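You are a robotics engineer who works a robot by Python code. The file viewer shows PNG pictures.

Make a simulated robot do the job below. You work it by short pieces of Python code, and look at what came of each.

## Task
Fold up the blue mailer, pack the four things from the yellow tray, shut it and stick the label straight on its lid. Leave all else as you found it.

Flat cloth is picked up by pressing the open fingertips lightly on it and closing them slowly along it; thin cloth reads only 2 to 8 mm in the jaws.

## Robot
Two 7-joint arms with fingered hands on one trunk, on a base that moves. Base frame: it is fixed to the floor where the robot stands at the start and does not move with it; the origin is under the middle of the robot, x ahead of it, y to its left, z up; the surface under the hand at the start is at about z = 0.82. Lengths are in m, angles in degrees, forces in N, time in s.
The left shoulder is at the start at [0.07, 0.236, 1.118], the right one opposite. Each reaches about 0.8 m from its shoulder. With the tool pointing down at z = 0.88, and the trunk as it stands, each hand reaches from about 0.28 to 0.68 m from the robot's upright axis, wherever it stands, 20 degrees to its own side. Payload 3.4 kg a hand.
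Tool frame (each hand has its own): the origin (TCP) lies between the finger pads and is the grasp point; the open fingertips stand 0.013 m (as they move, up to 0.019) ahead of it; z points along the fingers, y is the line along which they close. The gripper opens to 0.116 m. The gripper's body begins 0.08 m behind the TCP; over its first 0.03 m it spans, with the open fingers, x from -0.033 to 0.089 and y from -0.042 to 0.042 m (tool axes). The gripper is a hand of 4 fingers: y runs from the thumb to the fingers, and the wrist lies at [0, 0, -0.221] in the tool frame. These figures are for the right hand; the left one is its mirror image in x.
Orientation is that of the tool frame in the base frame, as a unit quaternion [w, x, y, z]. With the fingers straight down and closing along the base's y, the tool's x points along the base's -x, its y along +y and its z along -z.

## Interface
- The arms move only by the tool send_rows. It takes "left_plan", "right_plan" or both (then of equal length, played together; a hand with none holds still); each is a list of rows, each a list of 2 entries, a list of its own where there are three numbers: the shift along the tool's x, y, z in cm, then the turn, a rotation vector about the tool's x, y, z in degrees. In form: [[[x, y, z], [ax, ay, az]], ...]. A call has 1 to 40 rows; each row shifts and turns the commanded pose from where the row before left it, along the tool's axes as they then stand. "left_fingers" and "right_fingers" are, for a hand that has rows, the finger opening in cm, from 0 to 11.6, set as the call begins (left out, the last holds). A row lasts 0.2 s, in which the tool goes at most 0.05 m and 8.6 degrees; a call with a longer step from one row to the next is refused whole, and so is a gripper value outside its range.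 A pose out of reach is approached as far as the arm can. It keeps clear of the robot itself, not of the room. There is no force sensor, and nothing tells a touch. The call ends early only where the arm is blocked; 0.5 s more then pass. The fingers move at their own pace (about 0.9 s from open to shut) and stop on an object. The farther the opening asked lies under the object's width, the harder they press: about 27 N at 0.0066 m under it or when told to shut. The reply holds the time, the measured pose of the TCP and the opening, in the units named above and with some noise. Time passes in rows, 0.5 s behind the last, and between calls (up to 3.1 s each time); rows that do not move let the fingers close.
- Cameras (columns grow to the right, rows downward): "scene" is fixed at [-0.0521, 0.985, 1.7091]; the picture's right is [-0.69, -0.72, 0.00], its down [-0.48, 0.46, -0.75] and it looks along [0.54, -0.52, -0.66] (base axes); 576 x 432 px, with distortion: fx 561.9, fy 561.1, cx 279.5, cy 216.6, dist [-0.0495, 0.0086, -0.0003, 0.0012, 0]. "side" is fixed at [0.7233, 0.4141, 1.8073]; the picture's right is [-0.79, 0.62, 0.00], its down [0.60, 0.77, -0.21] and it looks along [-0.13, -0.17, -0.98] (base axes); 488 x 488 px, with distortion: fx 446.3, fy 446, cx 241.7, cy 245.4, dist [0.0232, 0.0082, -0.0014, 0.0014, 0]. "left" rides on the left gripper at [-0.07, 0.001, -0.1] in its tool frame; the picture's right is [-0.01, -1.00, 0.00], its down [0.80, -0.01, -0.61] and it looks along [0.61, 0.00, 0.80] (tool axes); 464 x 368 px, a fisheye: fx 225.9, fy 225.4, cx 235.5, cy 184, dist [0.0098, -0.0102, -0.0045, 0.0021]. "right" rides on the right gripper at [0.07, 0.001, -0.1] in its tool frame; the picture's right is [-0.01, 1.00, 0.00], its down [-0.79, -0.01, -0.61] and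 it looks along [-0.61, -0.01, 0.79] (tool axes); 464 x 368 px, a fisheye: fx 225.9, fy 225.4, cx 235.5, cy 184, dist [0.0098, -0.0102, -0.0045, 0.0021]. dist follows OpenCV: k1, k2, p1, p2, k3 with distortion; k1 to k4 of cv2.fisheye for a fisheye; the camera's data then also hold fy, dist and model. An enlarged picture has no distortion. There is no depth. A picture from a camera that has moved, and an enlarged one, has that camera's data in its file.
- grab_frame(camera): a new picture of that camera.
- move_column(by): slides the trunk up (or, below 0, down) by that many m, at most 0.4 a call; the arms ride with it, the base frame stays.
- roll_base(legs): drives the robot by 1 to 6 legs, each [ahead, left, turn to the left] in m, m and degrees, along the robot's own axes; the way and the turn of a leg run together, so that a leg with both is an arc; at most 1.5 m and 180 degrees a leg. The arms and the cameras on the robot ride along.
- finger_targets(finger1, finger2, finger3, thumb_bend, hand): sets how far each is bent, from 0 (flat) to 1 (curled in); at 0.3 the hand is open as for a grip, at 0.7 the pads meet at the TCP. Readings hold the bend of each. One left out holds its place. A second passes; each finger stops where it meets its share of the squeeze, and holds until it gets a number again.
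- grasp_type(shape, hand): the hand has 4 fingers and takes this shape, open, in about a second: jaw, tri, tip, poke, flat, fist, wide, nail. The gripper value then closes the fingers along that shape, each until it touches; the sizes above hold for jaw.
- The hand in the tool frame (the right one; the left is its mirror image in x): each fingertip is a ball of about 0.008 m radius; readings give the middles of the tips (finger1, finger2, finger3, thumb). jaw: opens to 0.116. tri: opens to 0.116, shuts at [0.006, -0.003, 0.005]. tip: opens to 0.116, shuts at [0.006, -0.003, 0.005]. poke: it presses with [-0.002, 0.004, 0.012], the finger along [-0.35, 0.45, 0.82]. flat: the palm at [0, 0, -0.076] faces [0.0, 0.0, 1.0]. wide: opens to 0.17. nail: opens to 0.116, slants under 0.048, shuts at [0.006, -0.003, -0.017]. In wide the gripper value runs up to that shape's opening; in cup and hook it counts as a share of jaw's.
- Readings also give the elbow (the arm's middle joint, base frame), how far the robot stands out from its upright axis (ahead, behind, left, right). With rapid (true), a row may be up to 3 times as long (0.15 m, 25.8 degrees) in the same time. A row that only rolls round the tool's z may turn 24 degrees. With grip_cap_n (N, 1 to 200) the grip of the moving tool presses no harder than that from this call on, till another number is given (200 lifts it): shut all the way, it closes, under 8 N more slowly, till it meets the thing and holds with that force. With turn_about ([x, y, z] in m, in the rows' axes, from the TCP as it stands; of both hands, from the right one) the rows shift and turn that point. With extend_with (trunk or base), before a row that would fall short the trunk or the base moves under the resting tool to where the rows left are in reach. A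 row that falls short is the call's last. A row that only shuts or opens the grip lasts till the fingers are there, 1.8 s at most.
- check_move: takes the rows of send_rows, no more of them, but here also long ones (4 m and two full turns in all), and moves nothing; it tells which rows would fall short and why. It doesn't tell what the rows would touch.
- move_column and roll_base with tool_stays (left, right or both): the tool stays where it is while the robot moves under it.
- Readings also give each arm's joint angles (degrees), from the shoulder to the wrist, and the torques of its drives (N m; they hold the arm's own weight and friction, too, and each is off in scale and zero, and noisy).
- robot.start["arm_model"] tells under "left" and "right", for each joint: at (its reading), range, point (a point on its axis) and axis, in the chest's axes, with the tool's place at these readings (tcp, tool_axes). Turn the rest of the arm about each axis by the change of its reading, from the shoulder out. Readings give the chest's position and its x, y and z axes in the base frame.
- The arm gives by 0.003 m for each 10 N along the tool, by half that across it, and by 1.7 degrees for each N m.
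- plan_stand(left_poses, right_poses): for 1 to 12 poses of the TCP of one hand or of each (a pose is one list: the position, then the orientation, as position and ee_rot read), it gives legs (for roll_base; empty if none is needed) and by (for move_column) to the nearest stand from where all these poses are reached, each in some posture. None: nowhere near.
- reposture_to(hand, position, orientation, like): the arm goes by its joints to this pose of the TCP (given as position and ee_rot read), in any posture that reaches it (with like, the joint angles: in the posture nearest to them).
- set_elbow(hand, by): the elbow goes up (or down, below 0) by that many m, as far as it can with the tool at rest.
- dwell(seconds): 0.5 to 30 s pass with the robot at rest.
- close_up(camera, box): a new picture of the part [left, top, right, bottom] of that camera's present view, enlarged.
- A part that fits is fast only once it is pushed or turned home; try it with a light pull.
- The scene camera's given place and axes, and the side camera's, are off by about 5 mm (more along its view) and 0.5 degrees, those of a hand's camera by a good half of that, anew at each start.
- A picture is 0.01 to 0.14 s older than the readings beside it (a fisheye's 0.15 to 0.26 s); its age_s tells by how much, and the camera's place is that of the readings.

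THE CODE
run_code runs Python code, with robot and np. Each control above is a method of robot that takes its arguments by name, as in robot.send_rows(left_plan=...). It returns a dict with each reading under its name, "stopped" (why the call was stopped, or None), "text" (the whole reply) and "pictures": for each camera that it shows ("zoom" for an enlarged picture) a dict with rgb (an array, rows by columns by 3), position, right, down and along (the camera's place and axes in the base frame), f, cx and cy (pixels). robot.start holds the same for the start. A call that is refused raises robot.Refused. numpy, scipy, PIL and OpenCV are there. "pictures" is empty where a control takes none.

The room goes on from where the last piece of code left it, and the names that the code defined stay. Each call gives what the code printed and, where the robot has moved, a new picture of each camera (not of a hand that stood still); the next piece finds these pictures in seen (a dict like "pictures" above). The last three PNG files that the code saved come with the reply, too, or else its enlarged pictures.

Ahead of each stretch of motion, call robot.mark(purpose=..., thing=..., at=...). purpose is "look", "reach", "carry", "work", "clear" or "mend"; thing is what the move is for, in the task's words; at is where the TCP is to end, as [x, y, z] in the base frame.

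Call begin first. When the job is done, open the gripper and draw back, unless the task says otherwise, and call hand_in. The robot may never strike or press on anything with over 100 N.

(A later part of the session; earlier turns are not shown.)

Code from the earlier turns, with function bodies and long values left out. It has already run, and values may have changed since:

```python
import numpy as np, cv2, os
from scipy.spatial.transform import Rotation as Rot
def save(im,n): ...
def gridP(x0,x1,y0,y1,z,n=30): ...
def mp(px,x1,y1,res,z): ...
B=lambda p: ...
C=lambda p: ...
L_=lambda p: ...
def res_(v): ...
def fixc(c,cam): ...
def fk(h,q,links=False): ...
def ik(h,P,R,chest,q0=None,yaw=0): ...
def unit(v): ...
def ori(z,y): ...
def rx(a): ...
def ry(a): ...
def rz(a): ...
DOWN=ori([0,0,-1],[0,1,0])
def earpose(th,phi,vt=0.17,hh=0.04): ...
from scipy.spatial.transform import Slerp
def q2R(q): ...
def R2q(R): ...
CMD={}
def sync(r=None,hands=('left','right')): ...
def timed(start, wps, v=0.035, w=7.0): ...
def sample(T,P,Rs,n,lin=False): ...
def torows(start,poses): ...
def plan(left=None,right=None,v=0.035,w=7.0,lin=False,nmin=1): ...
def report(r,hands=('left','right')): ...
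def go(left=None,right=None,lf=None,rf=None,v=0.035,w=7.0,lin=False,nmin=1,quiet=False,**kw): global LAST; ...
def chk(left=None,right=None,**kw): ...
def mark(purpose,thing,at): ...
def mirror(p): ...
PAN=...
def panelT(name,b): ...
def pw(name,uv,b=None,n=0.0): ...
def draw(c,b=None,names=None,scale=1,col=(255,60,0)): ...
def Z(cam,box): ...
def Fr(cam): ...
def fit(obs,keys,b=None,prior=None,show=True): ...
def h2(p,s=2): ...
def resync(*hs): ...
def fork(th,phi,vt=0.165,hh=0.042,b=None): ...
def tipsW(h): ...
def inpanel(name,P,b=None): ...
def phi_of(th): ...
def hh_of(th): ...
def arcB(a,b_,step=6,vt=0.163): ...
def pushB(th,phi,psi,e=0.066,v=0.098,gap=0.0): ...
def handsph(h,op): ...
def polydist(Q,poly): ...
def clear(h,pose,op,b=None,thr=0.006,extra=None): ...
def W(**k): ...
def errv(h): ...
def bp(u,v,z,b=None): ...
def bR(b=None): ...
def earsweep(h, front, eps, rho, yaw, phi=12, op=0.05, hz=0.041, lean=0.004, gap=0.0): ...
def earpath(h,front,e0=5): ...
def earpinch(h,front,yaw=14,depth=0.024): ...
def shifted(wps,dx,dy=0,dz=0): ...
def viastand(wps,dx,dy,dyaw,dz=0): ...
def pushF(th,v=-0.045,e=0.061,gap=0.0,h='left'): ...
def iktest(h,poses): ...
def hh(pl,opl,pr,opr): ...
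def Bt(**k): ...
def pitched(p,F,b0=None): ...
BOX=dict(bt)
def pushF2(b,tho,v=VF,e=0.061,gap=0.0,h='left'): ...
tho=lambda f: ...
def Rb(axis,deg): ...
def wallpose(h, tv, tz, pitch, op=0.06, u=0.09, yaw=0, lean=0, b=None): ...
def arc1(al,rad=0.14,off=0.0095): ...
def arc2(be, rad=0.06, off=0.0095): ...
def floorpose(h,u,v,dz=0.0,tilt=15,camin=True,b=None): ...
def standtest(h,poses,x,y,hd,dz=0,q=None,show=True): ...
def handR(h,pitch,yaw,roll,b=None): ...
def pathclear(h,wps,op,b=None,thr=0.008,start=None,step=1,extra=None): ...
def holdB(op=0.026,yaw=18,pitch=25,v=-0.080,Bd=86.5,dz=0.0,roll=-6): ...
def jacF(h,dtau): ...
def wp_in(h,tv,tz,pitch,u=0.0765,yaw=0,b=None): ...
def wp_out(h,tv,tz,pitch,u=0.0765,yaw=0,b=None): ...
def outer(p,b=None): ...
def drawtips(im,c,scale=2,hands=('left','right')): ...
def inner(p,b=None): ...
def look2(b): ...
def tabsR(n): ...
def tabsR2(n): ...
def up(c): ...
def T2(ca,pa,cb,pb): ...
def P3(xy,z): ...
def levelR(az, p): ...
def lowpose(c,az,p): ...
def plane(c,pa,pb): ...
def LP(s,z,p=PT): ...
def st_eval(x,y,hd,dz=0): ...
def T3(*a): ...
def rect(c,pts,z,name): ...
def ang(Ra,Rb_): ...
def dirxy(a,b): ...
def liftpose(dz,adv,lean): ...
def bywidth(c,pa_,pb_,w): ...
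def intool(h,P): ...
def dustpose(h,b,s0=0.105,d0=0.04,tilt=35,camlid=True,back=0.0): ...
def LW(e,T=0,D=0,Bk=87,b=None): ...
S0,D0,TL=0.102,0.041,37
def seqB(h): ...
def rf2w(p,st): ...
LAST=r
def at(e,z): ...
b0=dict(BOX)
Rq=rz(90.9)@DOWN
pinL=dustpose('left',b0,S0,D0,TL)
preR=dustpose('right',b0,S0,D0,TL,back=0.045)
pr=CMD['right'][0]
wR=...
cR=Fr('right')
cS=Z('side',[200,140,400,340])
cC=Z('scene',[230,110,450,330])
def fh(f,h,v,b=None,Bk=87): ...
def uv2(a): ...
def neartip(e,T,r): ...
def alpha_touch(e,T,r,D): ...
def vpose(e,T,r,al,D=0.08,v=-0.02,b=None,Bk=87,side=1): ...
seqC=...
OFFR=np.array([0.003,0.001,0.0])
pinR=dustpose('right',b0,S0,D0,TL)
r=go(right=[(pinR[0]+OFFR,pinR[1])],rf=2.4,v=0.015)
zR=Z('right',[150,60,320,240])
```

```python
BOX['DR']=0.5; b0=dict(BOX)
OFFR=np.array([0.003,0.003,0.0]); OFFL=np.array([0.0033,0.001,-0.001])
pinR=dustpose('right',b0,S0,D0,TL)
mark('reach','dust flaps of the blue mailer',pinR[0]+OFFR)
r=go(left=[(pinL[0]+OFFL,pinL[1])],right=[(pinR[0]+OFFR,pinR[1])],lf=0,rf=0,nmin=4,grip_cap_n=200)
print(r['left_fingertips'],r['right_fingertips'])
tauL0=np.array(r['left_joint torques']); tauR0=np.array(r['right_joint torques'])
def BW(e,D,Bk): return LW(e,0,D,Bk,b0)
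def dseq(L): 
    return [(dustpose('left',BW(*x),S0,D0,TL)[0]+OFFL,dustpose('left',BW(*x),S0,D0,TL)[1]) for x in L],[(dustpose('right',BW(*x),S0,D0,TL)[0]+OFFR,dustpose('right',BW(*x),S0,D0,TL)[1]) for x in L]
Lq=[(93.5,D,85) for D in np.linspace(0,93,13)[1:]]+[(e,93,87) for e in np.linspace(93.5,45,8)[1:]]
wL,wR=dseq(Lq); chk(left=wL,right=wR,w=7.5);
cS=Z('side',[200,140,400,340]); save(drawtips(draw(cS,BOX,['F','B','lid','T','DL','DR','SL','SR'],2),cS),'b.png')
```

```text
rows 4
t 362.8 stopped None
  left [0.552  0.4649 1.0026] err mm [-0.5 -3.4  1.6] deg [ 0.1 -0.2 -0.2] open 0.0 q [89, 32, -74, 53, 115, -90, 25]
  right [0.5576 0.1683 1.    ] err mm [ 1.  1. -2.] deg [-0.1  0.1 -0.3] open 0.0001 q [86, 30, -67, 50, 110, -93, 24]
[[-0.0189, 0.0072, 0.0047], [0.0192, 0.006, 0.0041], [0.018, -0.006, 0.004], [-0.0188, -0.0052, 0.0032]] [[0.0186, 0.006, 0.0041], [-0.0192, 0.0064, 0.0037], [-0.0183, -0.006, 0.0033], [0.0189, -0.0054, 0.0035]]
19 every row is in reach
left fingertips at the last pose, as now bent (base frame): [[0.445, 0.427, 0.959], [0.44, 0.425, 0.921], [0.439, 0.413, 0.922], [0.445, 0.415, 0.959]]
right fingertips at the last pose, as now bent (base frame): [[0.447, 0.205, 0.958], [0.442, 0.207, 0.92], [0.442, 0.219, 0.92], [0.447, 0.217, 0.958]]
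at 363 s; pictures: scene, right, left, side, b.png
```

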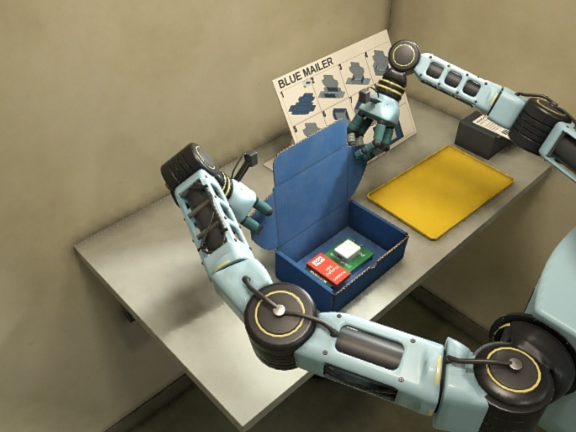

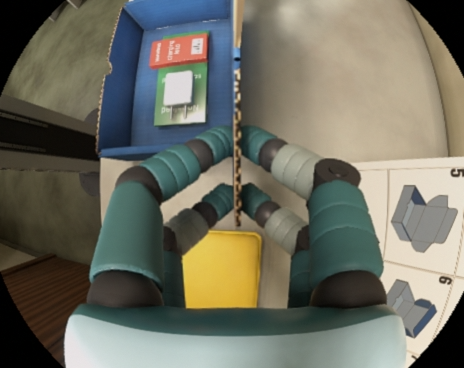

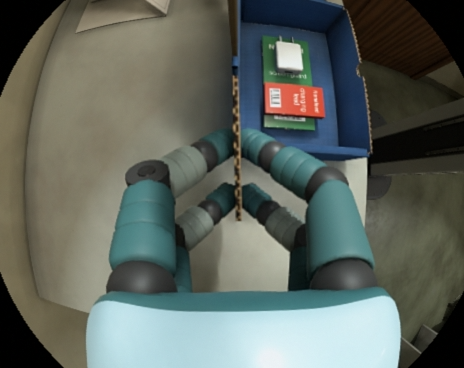

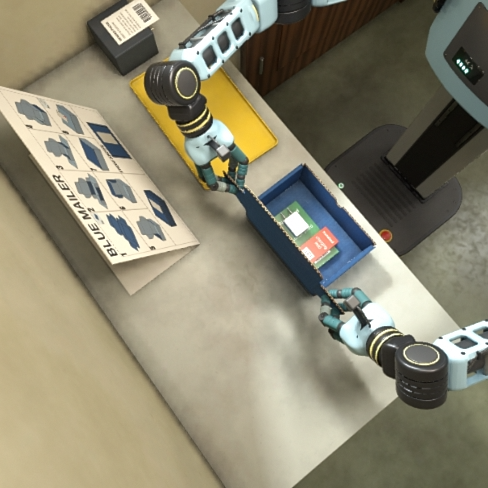

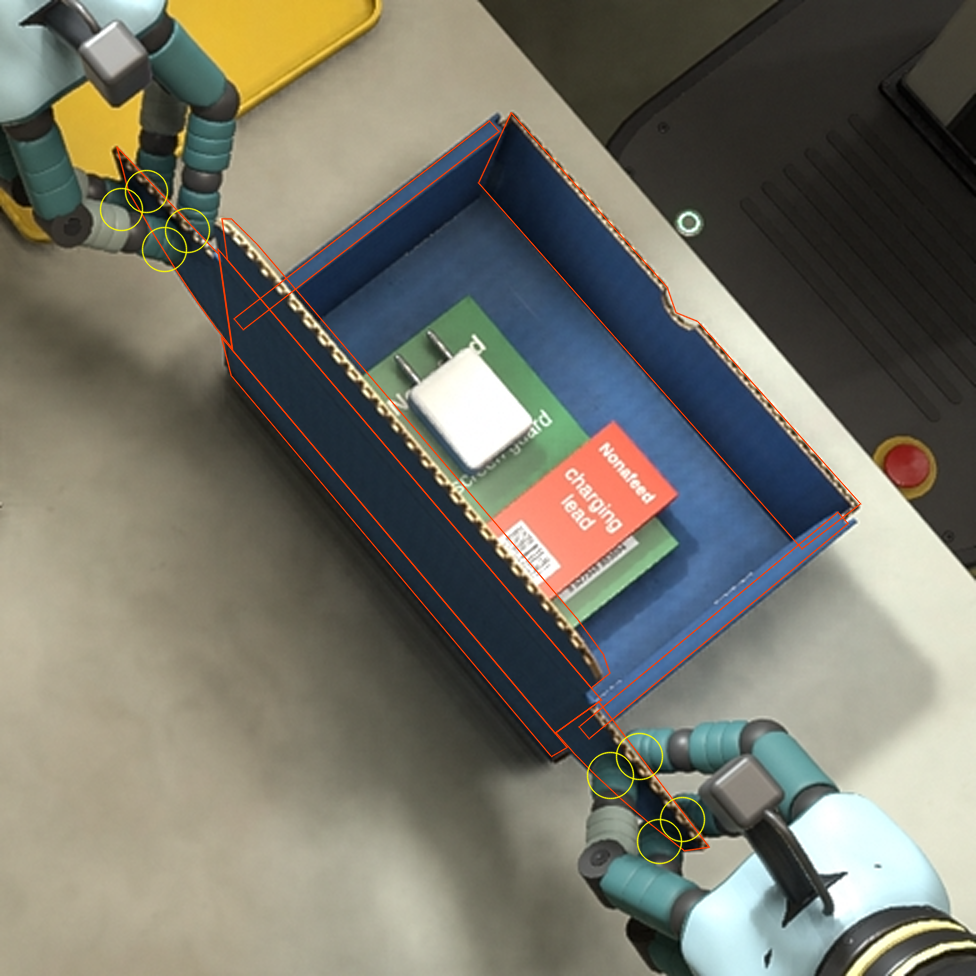

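```python
wL,wR=dseq([(93.5,D,85) for D in np.linspace(0,50,8)[1:]])
mark('work','dust flaps of the blue mailer',wR[-1][0])
r=go(left=wL,right=wR,w=7.2,lin=True)
print(r['left_fingertips'],r['right_fingertips'])
bb=BW(93.5,50,85); NM=['F','B','lid','T','DL','DR','SL','SR']
cS=Z('side',[200,140,400,340]); cC=Z('scene',[230,110,450,330])
save(draw(cS,bb,NM,2),'a.png'); save(draw(cC,bb,NM,2),'b.png')
```

```text
rows 7
t 365.3 stopped None
  left [0.5183 0.4512 1.0043] err mm [-0.8 -0.9  1.2] deg [ 0.3 -0.3 -0.3] open 0.0 q [91, 51, -80, 102, 87, -66, 103]
  right [0.522  0.1832 1.0033] err mm [-1.1  0.7 -0.8] deg [0.  0.1 0. ] open 0.0005 q [87, 50, -76, 100, 87, -68, 100]
[[-0.0189, 0.0072, 0.0047], [0.0192, 0.006, 0.0041], [0.018, -0.006, 0.004], [-0.0188, -0.0052, 0.0032]] [[0.0186, 0.006, 0.0041], [-0.0194, 0.007, 0.0041], [-0.0192, -0.0044, 0.0027], [0.0189, -0.0054, 0.0035]]
at 365 s; pictures: scene, right, left, side, a.png, b.png
```

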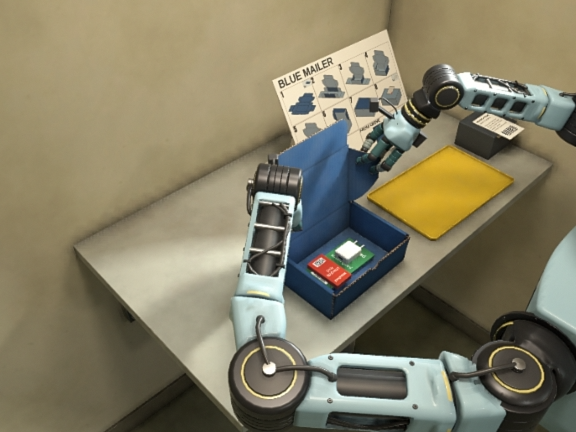

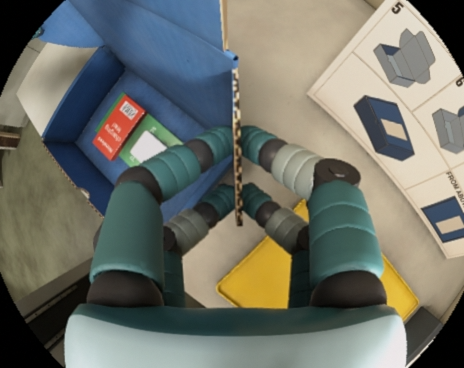

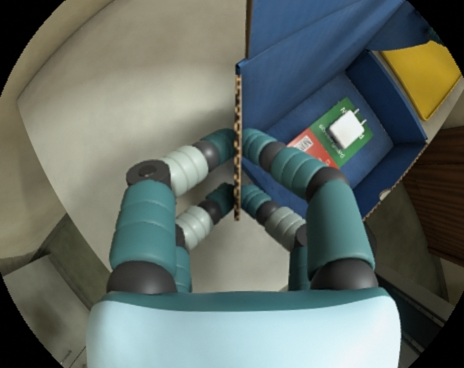

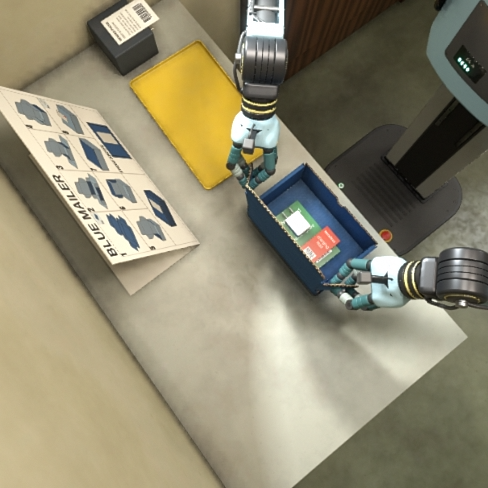

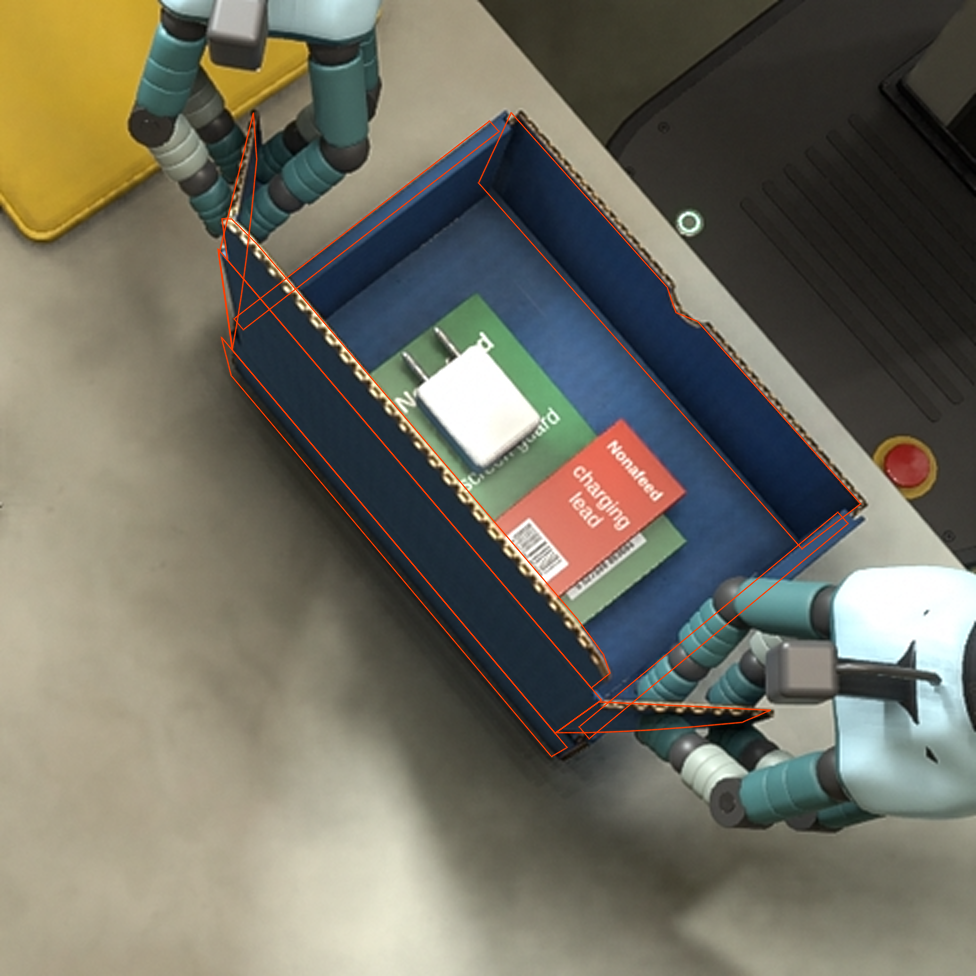

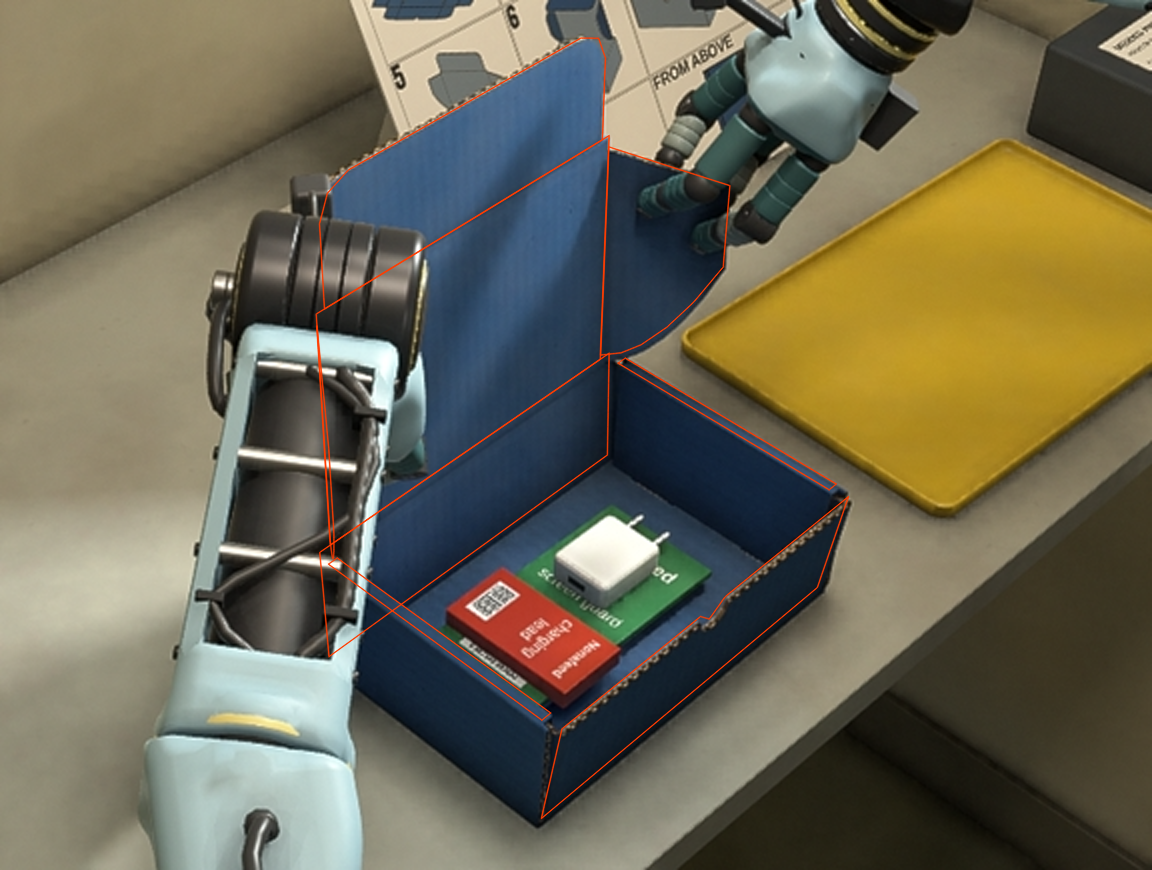

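```python
wL,wR=dseq([(93.5,D,85) for D in np.linspace(50,86,6)[1:]]+[(91,92,85.5),(85,94,86),(78,94,86.5),(71,94,87)])
mark('work','dust flaps and lid of the blue mailer',wR[-1][0])
r=go(left=wL,right=wR,w=7.2,lin=True)
print(r['left_fingertips'],r['right_fingertips'])
bb=BW(71,94,87)
cS=Z('side',[200,140,400,340]); cC=Z('scene',[230,110,450,330]); cL=Fr('left'); cR=Fr('right')
save(draw(cS,bb,NM,2),'a.png'); save(draw(cC,bb,NM,2),'b.png')
```

```text
rows 9
t 367.7 stopped None
  left [0.4672 0.418  0.9842] err mm [-0.9 -1.9  2.9] deg [-0.1 -0.3  0.1] open 0.0 q [72, 39, -76, 129, 24, -97, 173]
  right [0.4695 0.2124 0.9838] err mm [-1.7 -0.7  1.5] deg [ 0.2 -0.1 -0.2] open 0.0 q [73, 41, -77, 130, 25, -94, 173]
[[-0.0189, 0.0072, 0.0047], [0.0192, 0.006, 0.0041], [0.018, -0.006, 0.004], [-0.0188, -0.0052, 0.0032]] [[0.0188, 0.0071, 0.005], [-0.019, 0.0061, 0.0036], [-0.0192, -0.006, 0.0031], [0.0189, -0.0054, 0.0035]]
at 368 s; pictures: scene, right, left, side, a.png, b.png
```

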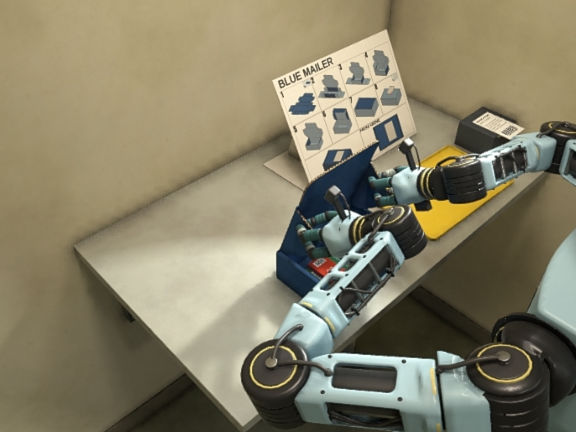

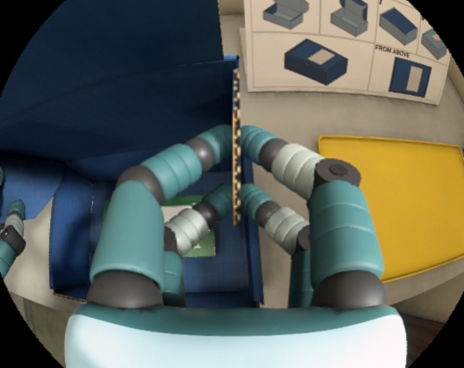

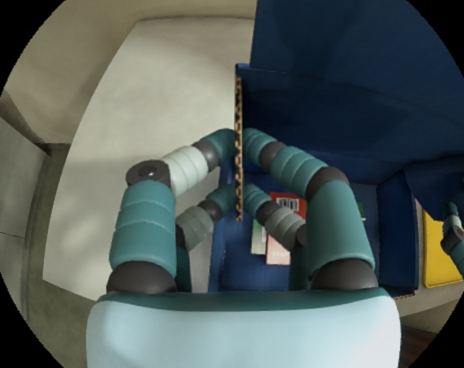

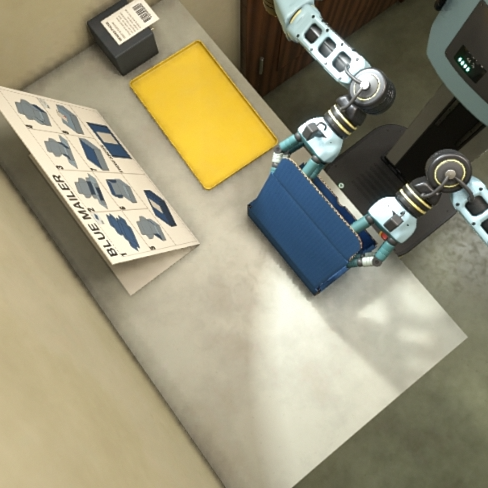

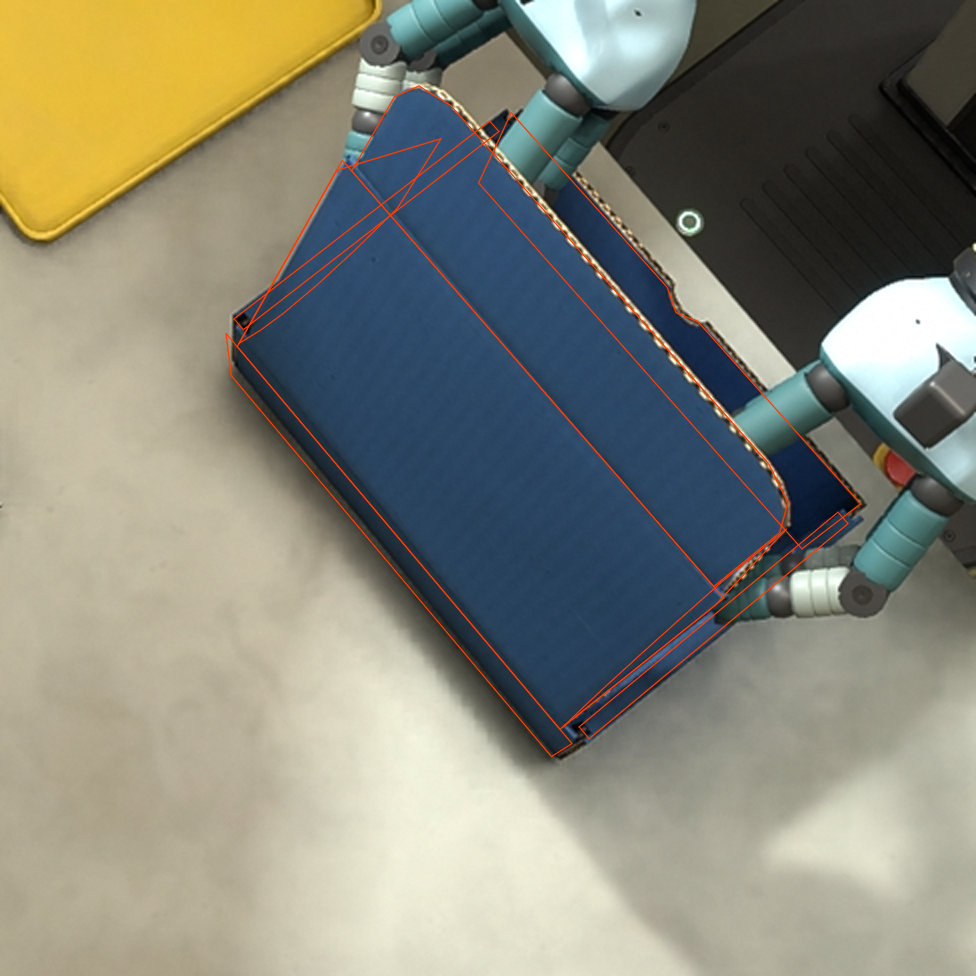

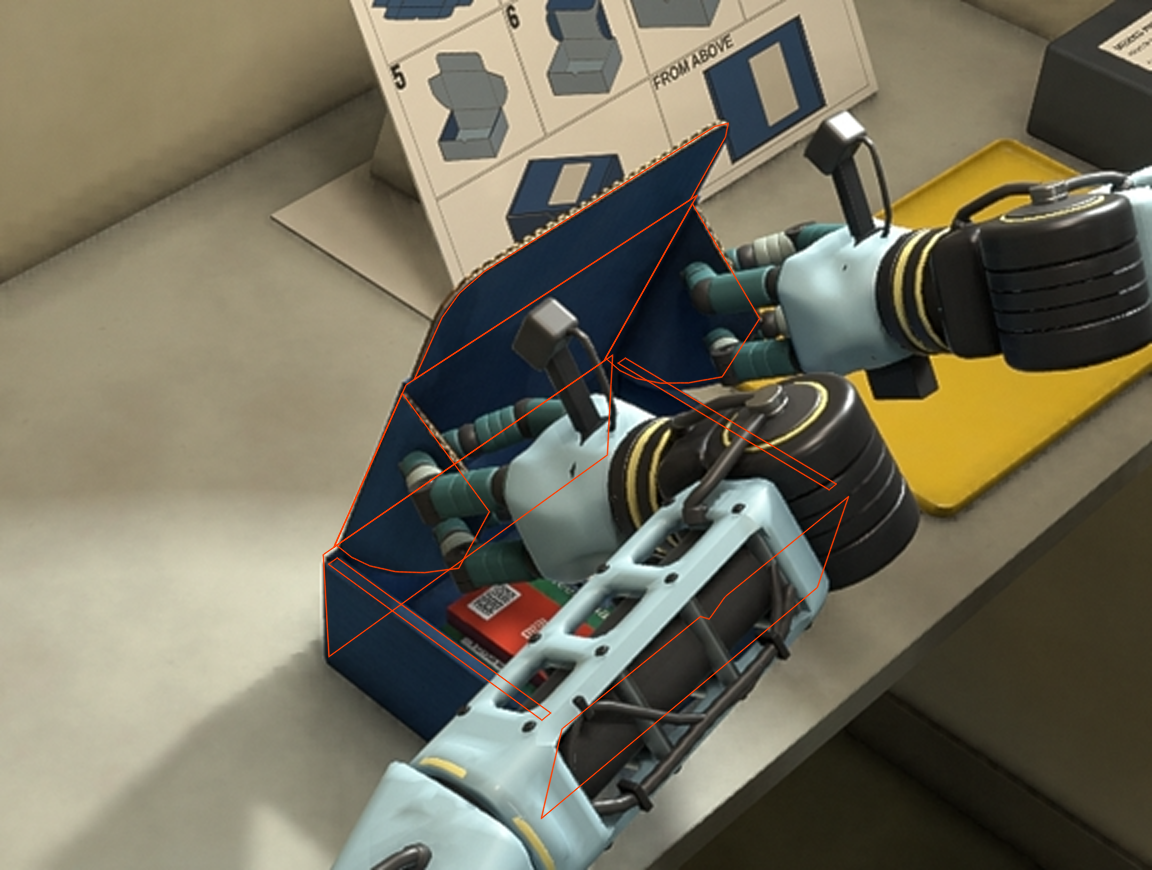

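```python
OFFL=OFFL+[0,0,-0.001]; 
wL,wR=dseq([(e,93.5,87) for e in np.linspace(71,44,6)[1:]])
chk(left=wL,right=wR,w=6,lin=True);
print(LAST["right joints allow a turn about the tool's z of"] if "right joints allow a turn about the tool's z of" in LAST else '', LAST['left_elbow'],LAST['right_elbow'])
```

```text
5 every row is in reach
left fingertips at the last pose, as now bent (base frame): [[0.444, 0.427, 0.955], [0.44, 0.424, 0.918], [0.439, 0.412, 0.918], [0.444, 0.415, 0.956]]
right fingertips at the last pose, as now bent (base frame): [[0.447, 0.204, 0.956], [0.442, 0.207, 0.918], [0.442, 0.219, 0.919], [0.447, 0.217, 0.956]]
[60.0, -360.0] [0.2401, 0.7032, 1.0542] [0.2382, -0.0777, 1.0603]
at 368 s; pictures: scene, side
```

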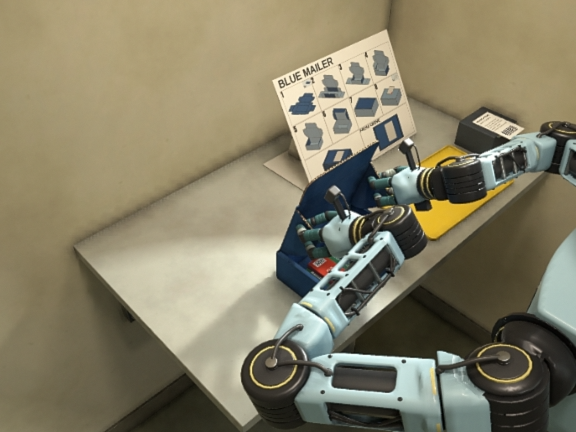

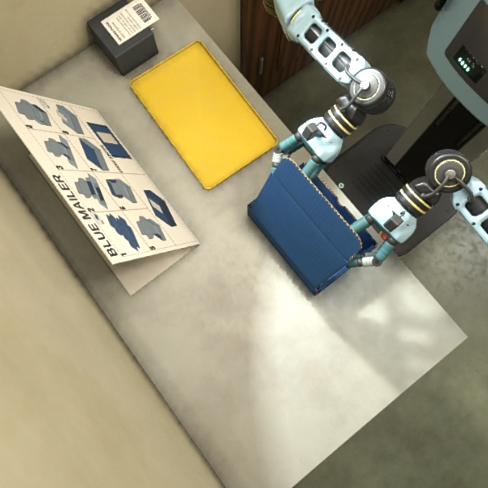

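```python
mark('work','lid of the blue mailer',wR[-1][0])
r=go(left=wL,right=wR,w=6,lin=True)
print(r['left_fingertips'],r['right_fingertips'],r['chest position'],r['left_elbow'],r['right_elbow'])
bb=BW(44,93.5,87)
cS=Z('side',[220,130,420,330]); cC=Z('scene',[250,150,440,330]); cL=Z('left',[130,60,340,320]); 
save(draw(cS,bb,NM,2),'a.png'); save(draw(cC,bb,NM,2),'b.png'); save(up(cL),'c.png')
```

```text
rows 5
t 369.4 stopped None
  left [0.4365 0.4177 0.9393] err mm [-0.9 -2.1  2.9] deg [-0.  -0.3  0.1] open 0.0 q [35, 39, -75, 132, -38, -87, 173]
  right [0.4418 0.2108 0.9397] err mm [ 1.3 -1.4  1.3] deg [ 0.2 -0.3 -0.4] open 0.0 q [34, 41, -73, 132, -37, -84, 173]
[[-0.0189, 0.0072, 0.0047], [0.0192, 0.006, 0.0041], [0.018, -0.006, 0.004], [-0.0183, -0.005, 0.0046]] [[0.0186, 0.0061, 0.0043], [-0.019, 0.0061, 0.0036], [-0.0192, -0.006, 0.0031], [0.0181, -0.0059, 0.0031]] [-0.0486, 0.3167, 1.1204] [0.1558, 0.7024, 0.9353] [0.1572, -0.0787, 0.9389]
at 369 s; pictures: scene, right, left, side, a.png, b.png, c.png
```

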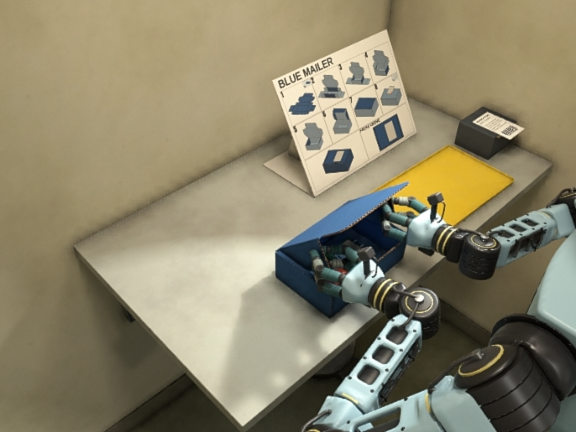

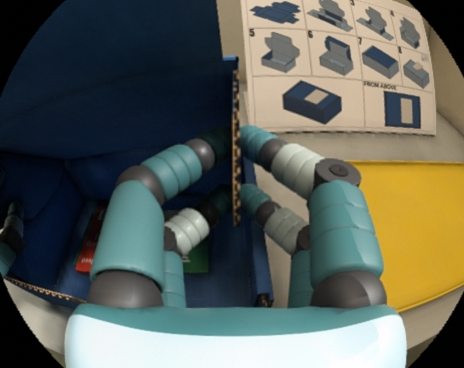

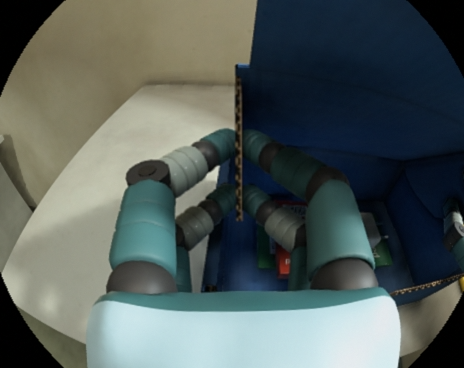

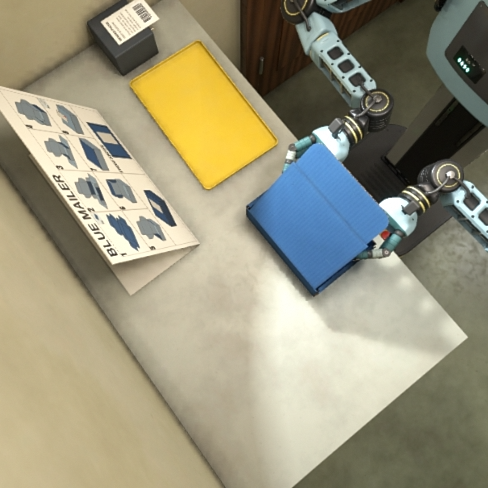

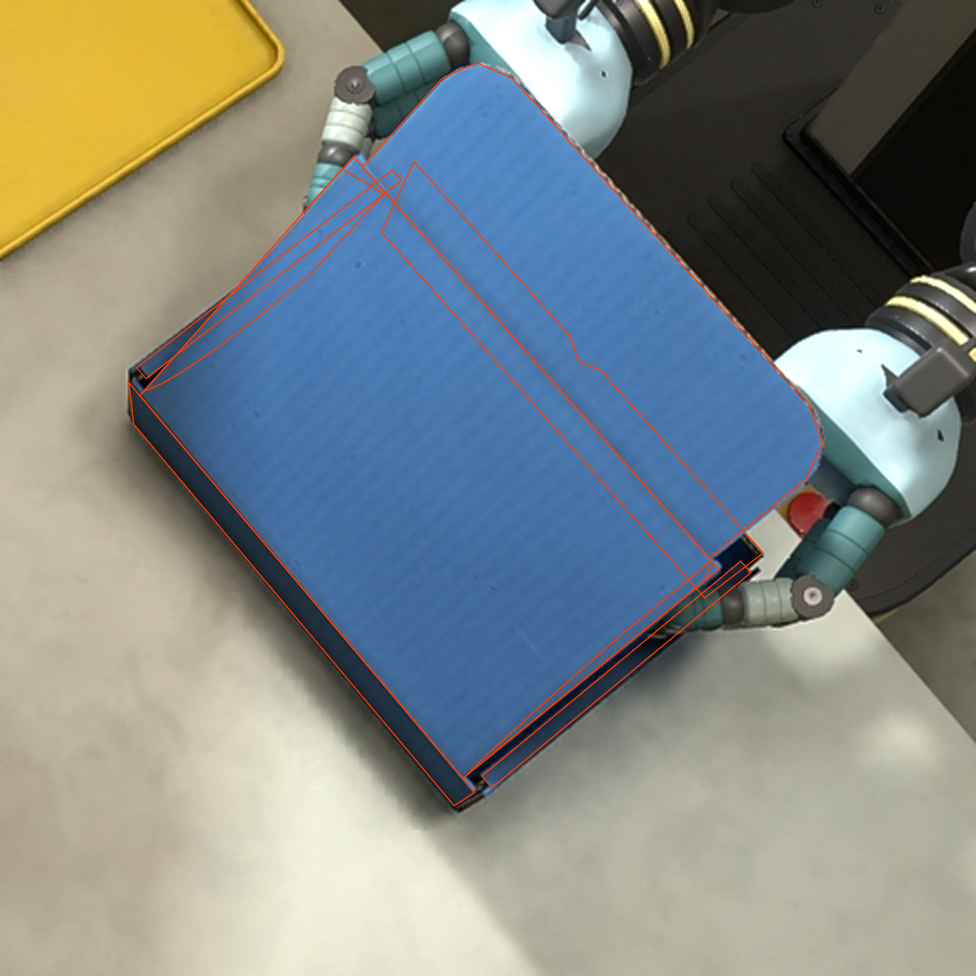

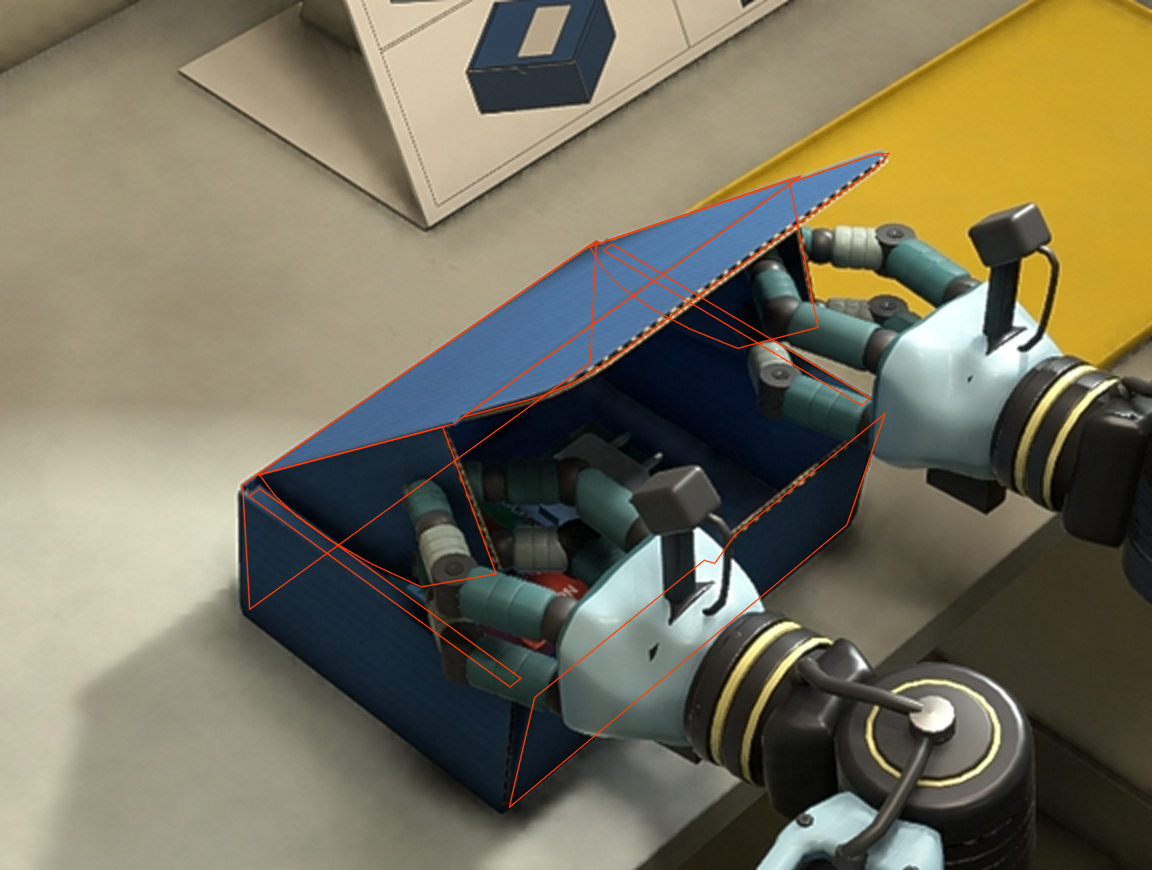

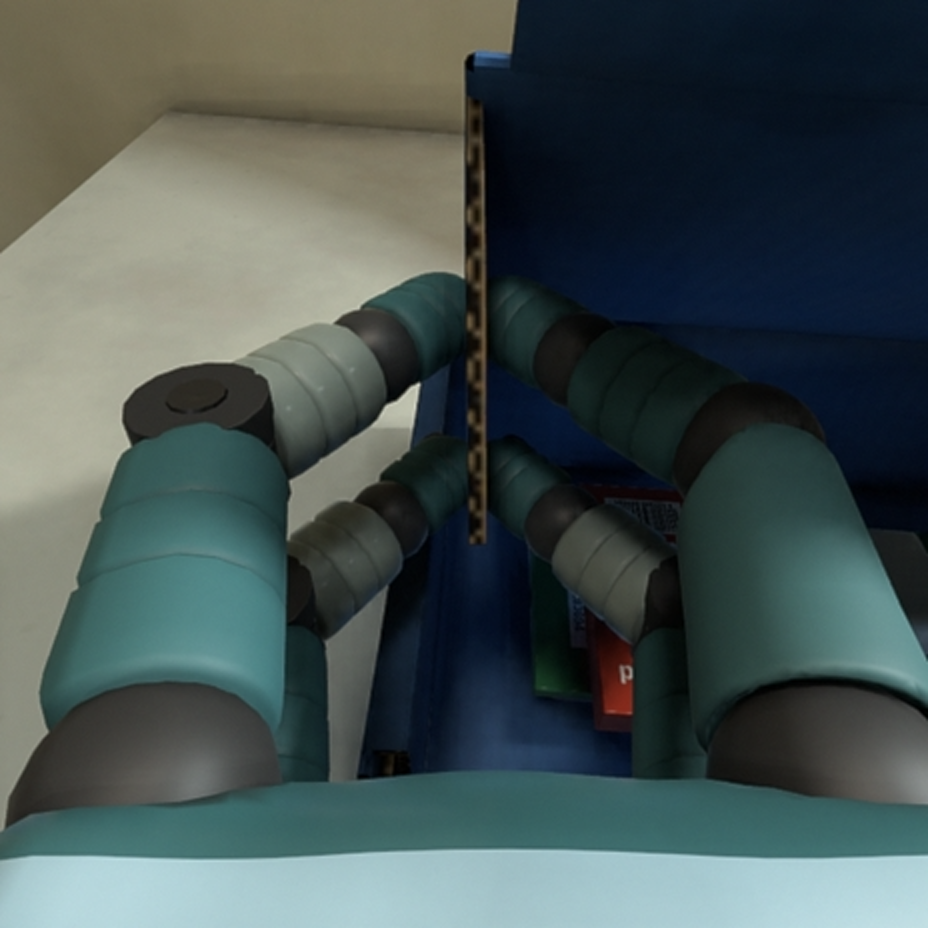

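```python
bq=LW(44,0,90,87,b0)
pr,Rr=CMD['right']
OR=np.array([0.002,0.002,0.0])
def VP(e,T,r,al,v=0.0,Bk=87,b=None): 
    p,R=vpose(e,T,r,al,0.08,v,b or b0,Bk); return p+OR,R
pE,RE=VP(44,0,0.052,100)
sl=lambda t: Slerp([0,1],Rot.from_matrix(np.array([Rr,RE])))(t).as_matrix()
nrm=bR(b0)@np.array([np.sin(np.radians(44)),0,np.cos(np.radians(44))])
wR=[(pr-Rr[:,2]*0.002,Rr,0.001),(pr-Rr[:,2]*0.045+[0,0,0.002],Rr,0.02),(np.array([0.368,0.178,0.985]),sl(0.18),0.03),(np.array([0.365,0.175,1.06]),sl(0.5),0.03),(np.array([0.405,0.245,1.10]),sl(0.8),0.03),(pE+nrm*0.025+[0,-0.008,0.01],sl(0.98),0.03),(pE+nrm*0.002,RE,0.012)]
print(ang(Rr,RE),pE)
pathclear('right',wR,0.064,bq,thr=0.008); iktest('right',wR[1:])
chk(right=wR,w=8);
```

```text
124.55168293024352 [0.4472 0.3161 1.0412]
right 24 [0.063 0.002 0.221] ['T/thtip 4']
[0.396 0.213 0.946] [ 12.  36. -60. 139. -49. -79. 160.] 0.0 elbow [ 0.08 -0.06  0.89] wrist [0.18 0.22 0.97]
[0.368 0.178 0.985] [-22. -21. -29. 144. -32. -58.  76.] 57.0 elbow [-0.05  0.19  0.88] wrist [0.21 0.2  1.04]
[0.365 0.175 1.06 ] [  19.  -23.   -7.  144.   -6. -115.   43.] 54.4 elbow [0.13 0.19 0.89] wrist [0.25 0.12 1.17]
[0.405 0.245 1.1  ] [  32.  -23.  -14.  123.   -5. -115.   33.] 82.5 elbow [0.18 0.19 0.92] wrist [0.32 0.2  1.19]
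[0.465 0.308 1.069] [ 111.  -22. -147.    5.  161. -115.   29.] 13.9 elbow [0.26 0.2  1.19] wrist [0.52 0.32 1.29]
[0.449 0.316 1.043] [ 109.  -23. -134.    8.  148. -115.   30.] 19.4 elbow [0.26 0.21 1.18] wrist [0.52 0.33 1.26]
23 right hand would fall short: row 5, 6, 7, 8, 9, 10, 11, 12, 13, 14, 15, 16, 17, 18, 19, 20 (row 5: joint 4 at its end (1 is at the shoulder); short by 0.004 m and 1.0 degrees; another posture of the arm reaches the last pose; with extend_with the robot looks for a place from which the rows are in reach)
right fingertips at the last pose, as now bent (base frame): [[0.454, 0.336, 1.037], [0.454, 0.298, 1.037], [0.442, 0.297, 1.039], [0.442, 0.334, 1.039]]
at 369 s; pictures: scene, side
```

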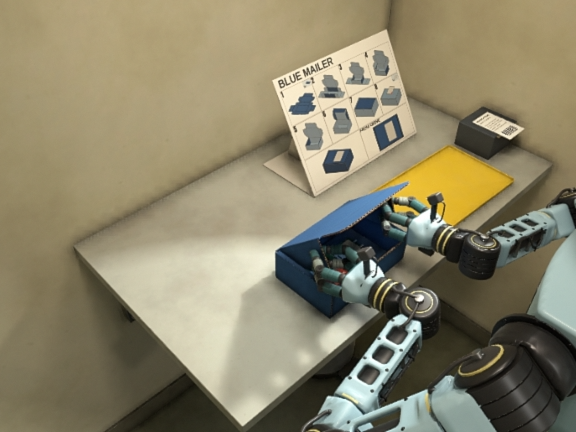

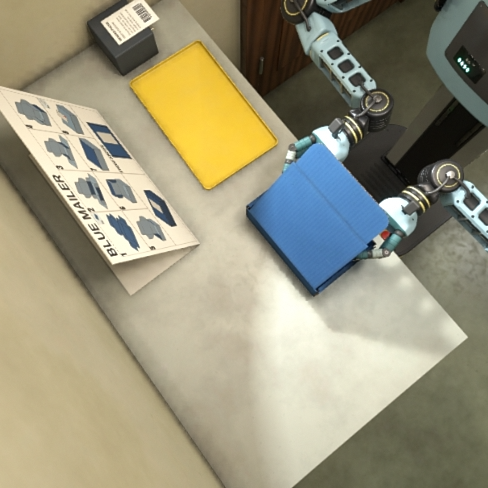

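```python
from scipy.optimize import least_squares
def shoulder(h):
    ch=np.array(LAST['chest position']); a=np.array(LAST['chest axes']); return ch+a[0]*0.0675+a[1]*(0.2343 if h=='left' else -0.2343)
def sdist(C,r,b,names):
    return np.array([(polydist(inpanel(k,C,b),PAN[k][2])-r-0.0015).min() for k in names])
def othersph(h,op,pose=None):
    nm,C,r=handsph(h,op); p,R=pose or CMD[h]; return p+C@R.T,r
def optpath(h,A,B,op,b,n=8,names=('F','B','lid','T','DL','DR','SL','SR','OL','OR'),cl=0.012,dmin=0.245,dmax=0.555,other=None,init=None,ocl=0.02,ramp=2):
    nm,C0,r0=handsph(h,op); sh=shoulder(h)
    S=Slerp([0,1],Rot.from_matrix(np.array([A[1],B[1]]))); ts=np.linspace(0,1,n+2)[1:-1]
    P0=np.array([A[0]+(B[0]-A[0])*t for t in ts]); R0=S(ts)
    if init is not None:
        tt=np.linspace(0,1,len(init)+2); Pi=np.array([A[0]]+[w[0] for w in init]+[B[0]]); P0=np.stack([np.interp(ts,tt,Pi[:,i]) for i in range(3)],1)
        R0=Slerp(tt,Rot.from_matrix(np.array([A[1]]+[w[1] for w in init]+[B[1]])))(ts)
    def un(x):
        x=x.reshape(n,6); return P0+x[:,:3]*0.01,(Rot.from_rotvec(x[:,3:]*0.05)*R0).as_matrix()
    def f(x):
        P,R=un(x); Pa=np.vstack([A[0],P,B[0]]); Ra=np.concatenate([[A[1]],R,[B[1]]])
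        dP=np.diff(Pa,axis=0); dR=(Rot.from_matrix(Ra[1:])*Rot.from_matrix(Ra[:-1]).inv()).as_rotvec()
        res=[(dP*25).ravel(),(dR*5).ravel(),(np.diff(dP,axis=0)*50).ravel(),(np.diff(dR,axis=0)*8).ravel()]
        for i,(p,Rm) in enumerate(zip(P,R)):
            C=p+C0@Rm.T; k=min(1,0.5+0.5*min(i,n-1-i)/ramp)
            res.append(np.maximum(0,cl*k-sdist(C,r0,b,names))*600)
            d=np.linalg.norm(p-Rm[:,2]*0.221-sh); res.append([max(0,dmin-d)*600,max(0,d-dmax)*600])
            res.append([max(0,0.83-(C[:,2]-r0)[C[:,0]+r0>0.33].min(initial=2))*600])
            if other is not None: res.append([max(0,ocl-(np.linalg.norm(C[:,None]-other[0][None],axis=2)-r0[:,None]-other[1][None]).min())*600])
        return np.concatenate([np.atleast_1d(a) for a in res])
    s=least_squares(f,np.zeros(n*6),max_nfev=25,diff_step=None,x_scale=1.0)
    P,R=un(s.x); return list(zip(P,R))
import time; t0=time.time()
A=(pr-Rr[:,2]*0.04+[0,0,0.002],Rr); B=(pE+nrm*0.02+[0,-0.004,0.005],RE)
ini=[(np.array([0.385,0.19,0.96]),sl(0.15)),(np.array([0.40,0.14,0.99]),sl(0.4)),(np.array([0.43,0.14,1.06]),sl(0.65)),(np.array([0.44,0.23,1.085]),sl(0.85))]
mid=optpath('right',A,B,0.03,bq,n=8,names=('F','lid','T','DR','SR'),other=othersph('left',0.0),init=ini)
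print(time.time()-t0)
wR=[(pr-Rr[:,2]*0.002,Rr,0.001),(A[0],A[1],0.02)]+mid+[B]
pathclear('right',wR,0.03,bq,thr=0.007); iktest('right',wR[1:]); chk(right=wR,w=8);
```

```text
20.373197317123413
right 5 [ 0.037 -0.103  0.127] ['DR/f1tip 6']
right 6 [ 0.046 -0.105  0.131] ['DR/f1tip 6']
right 7 [ 0.049 -0.109  0.137] ['DR/f3tip 7']
right 8 [ 0.048 -0.13   0.147] ['lid/thtip 6', 'DR/thtip -3']
[0.401 0.213 0.945] [ 10.  35. -58. 139. -49. -77. 159.] 0.0 elbow [ 0.08 -0.06  0.89] wrist [0.18 0.22 0.97]
[0.424 0.211 0.949] [ -1.  24. -37. 141. -29. -66. 127.] 0.0 elbow [ 0.04 -0.02  0.86] wrist [0.21 0.19 1.01]
[0.436 0.206 0.958] [  4.  21. -27. 142.  -5. -74. 106.] 0.0 elbow [ 0.07 -0.01  0.86] wrist [0.24 0.16 1.05]
[0.434 0.157 0.984] [ 17.  44. -15. 142.  35. -79. 102.] 0.0 elbow [ 0.11 -0.1   0.93] wrist [0.26 0.09 1.11]
[0.43  0.145 1.008] [ 40.  60. -26. 134.  65. -78.  98.] 0.0 elbow [ 0.14 -0.15  1.02] wrist [0.3  0.07 1.17]
[0.431 0.157 1.028] [ 73.  61. -53. 123.  83. -81.  90.] 0.0 elbow [ 0.17 -0.15  1.09] wrist [0.34 0.08 1.21]
[0.436 0.185 1.044] [103.  52. -83. 109. 100. -81.  82.] 0.0 elbow [ 0.2  -0.12  1.17] wrist [0.38 0.12 1.25]
[0.443 0.223 1.055] [110.  37. -89.  93. 109. -88.  72.] 0.0 elbow [ 0.24 -0.06  1.2 ] wrist [0.42 0.17 1.27]
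[0.452 0.266 1.059] [112.  20. -94.  74. 115. -96.  62.] 0.0 elbow [0.27 0.01 1.22] wrist [0.46 0.24 1.28]
[0.461 0.312 1.061] [ 111.   -2.  -96.   44.  117. -107.   47.] 0.0 elbow [0.28 0.12 1.21] wrist [0.5  0.31 1.28]
20 every row is in reach
right fingertips at the last pose, as now bent (base frame): [[0.466, 0.332, 1.055], [0.467, 0.294, 1.055], [0.455, 0.293, 1.057], [0.455, 0.33, 1.057]]
at 369 s; pictures: scene, side
```

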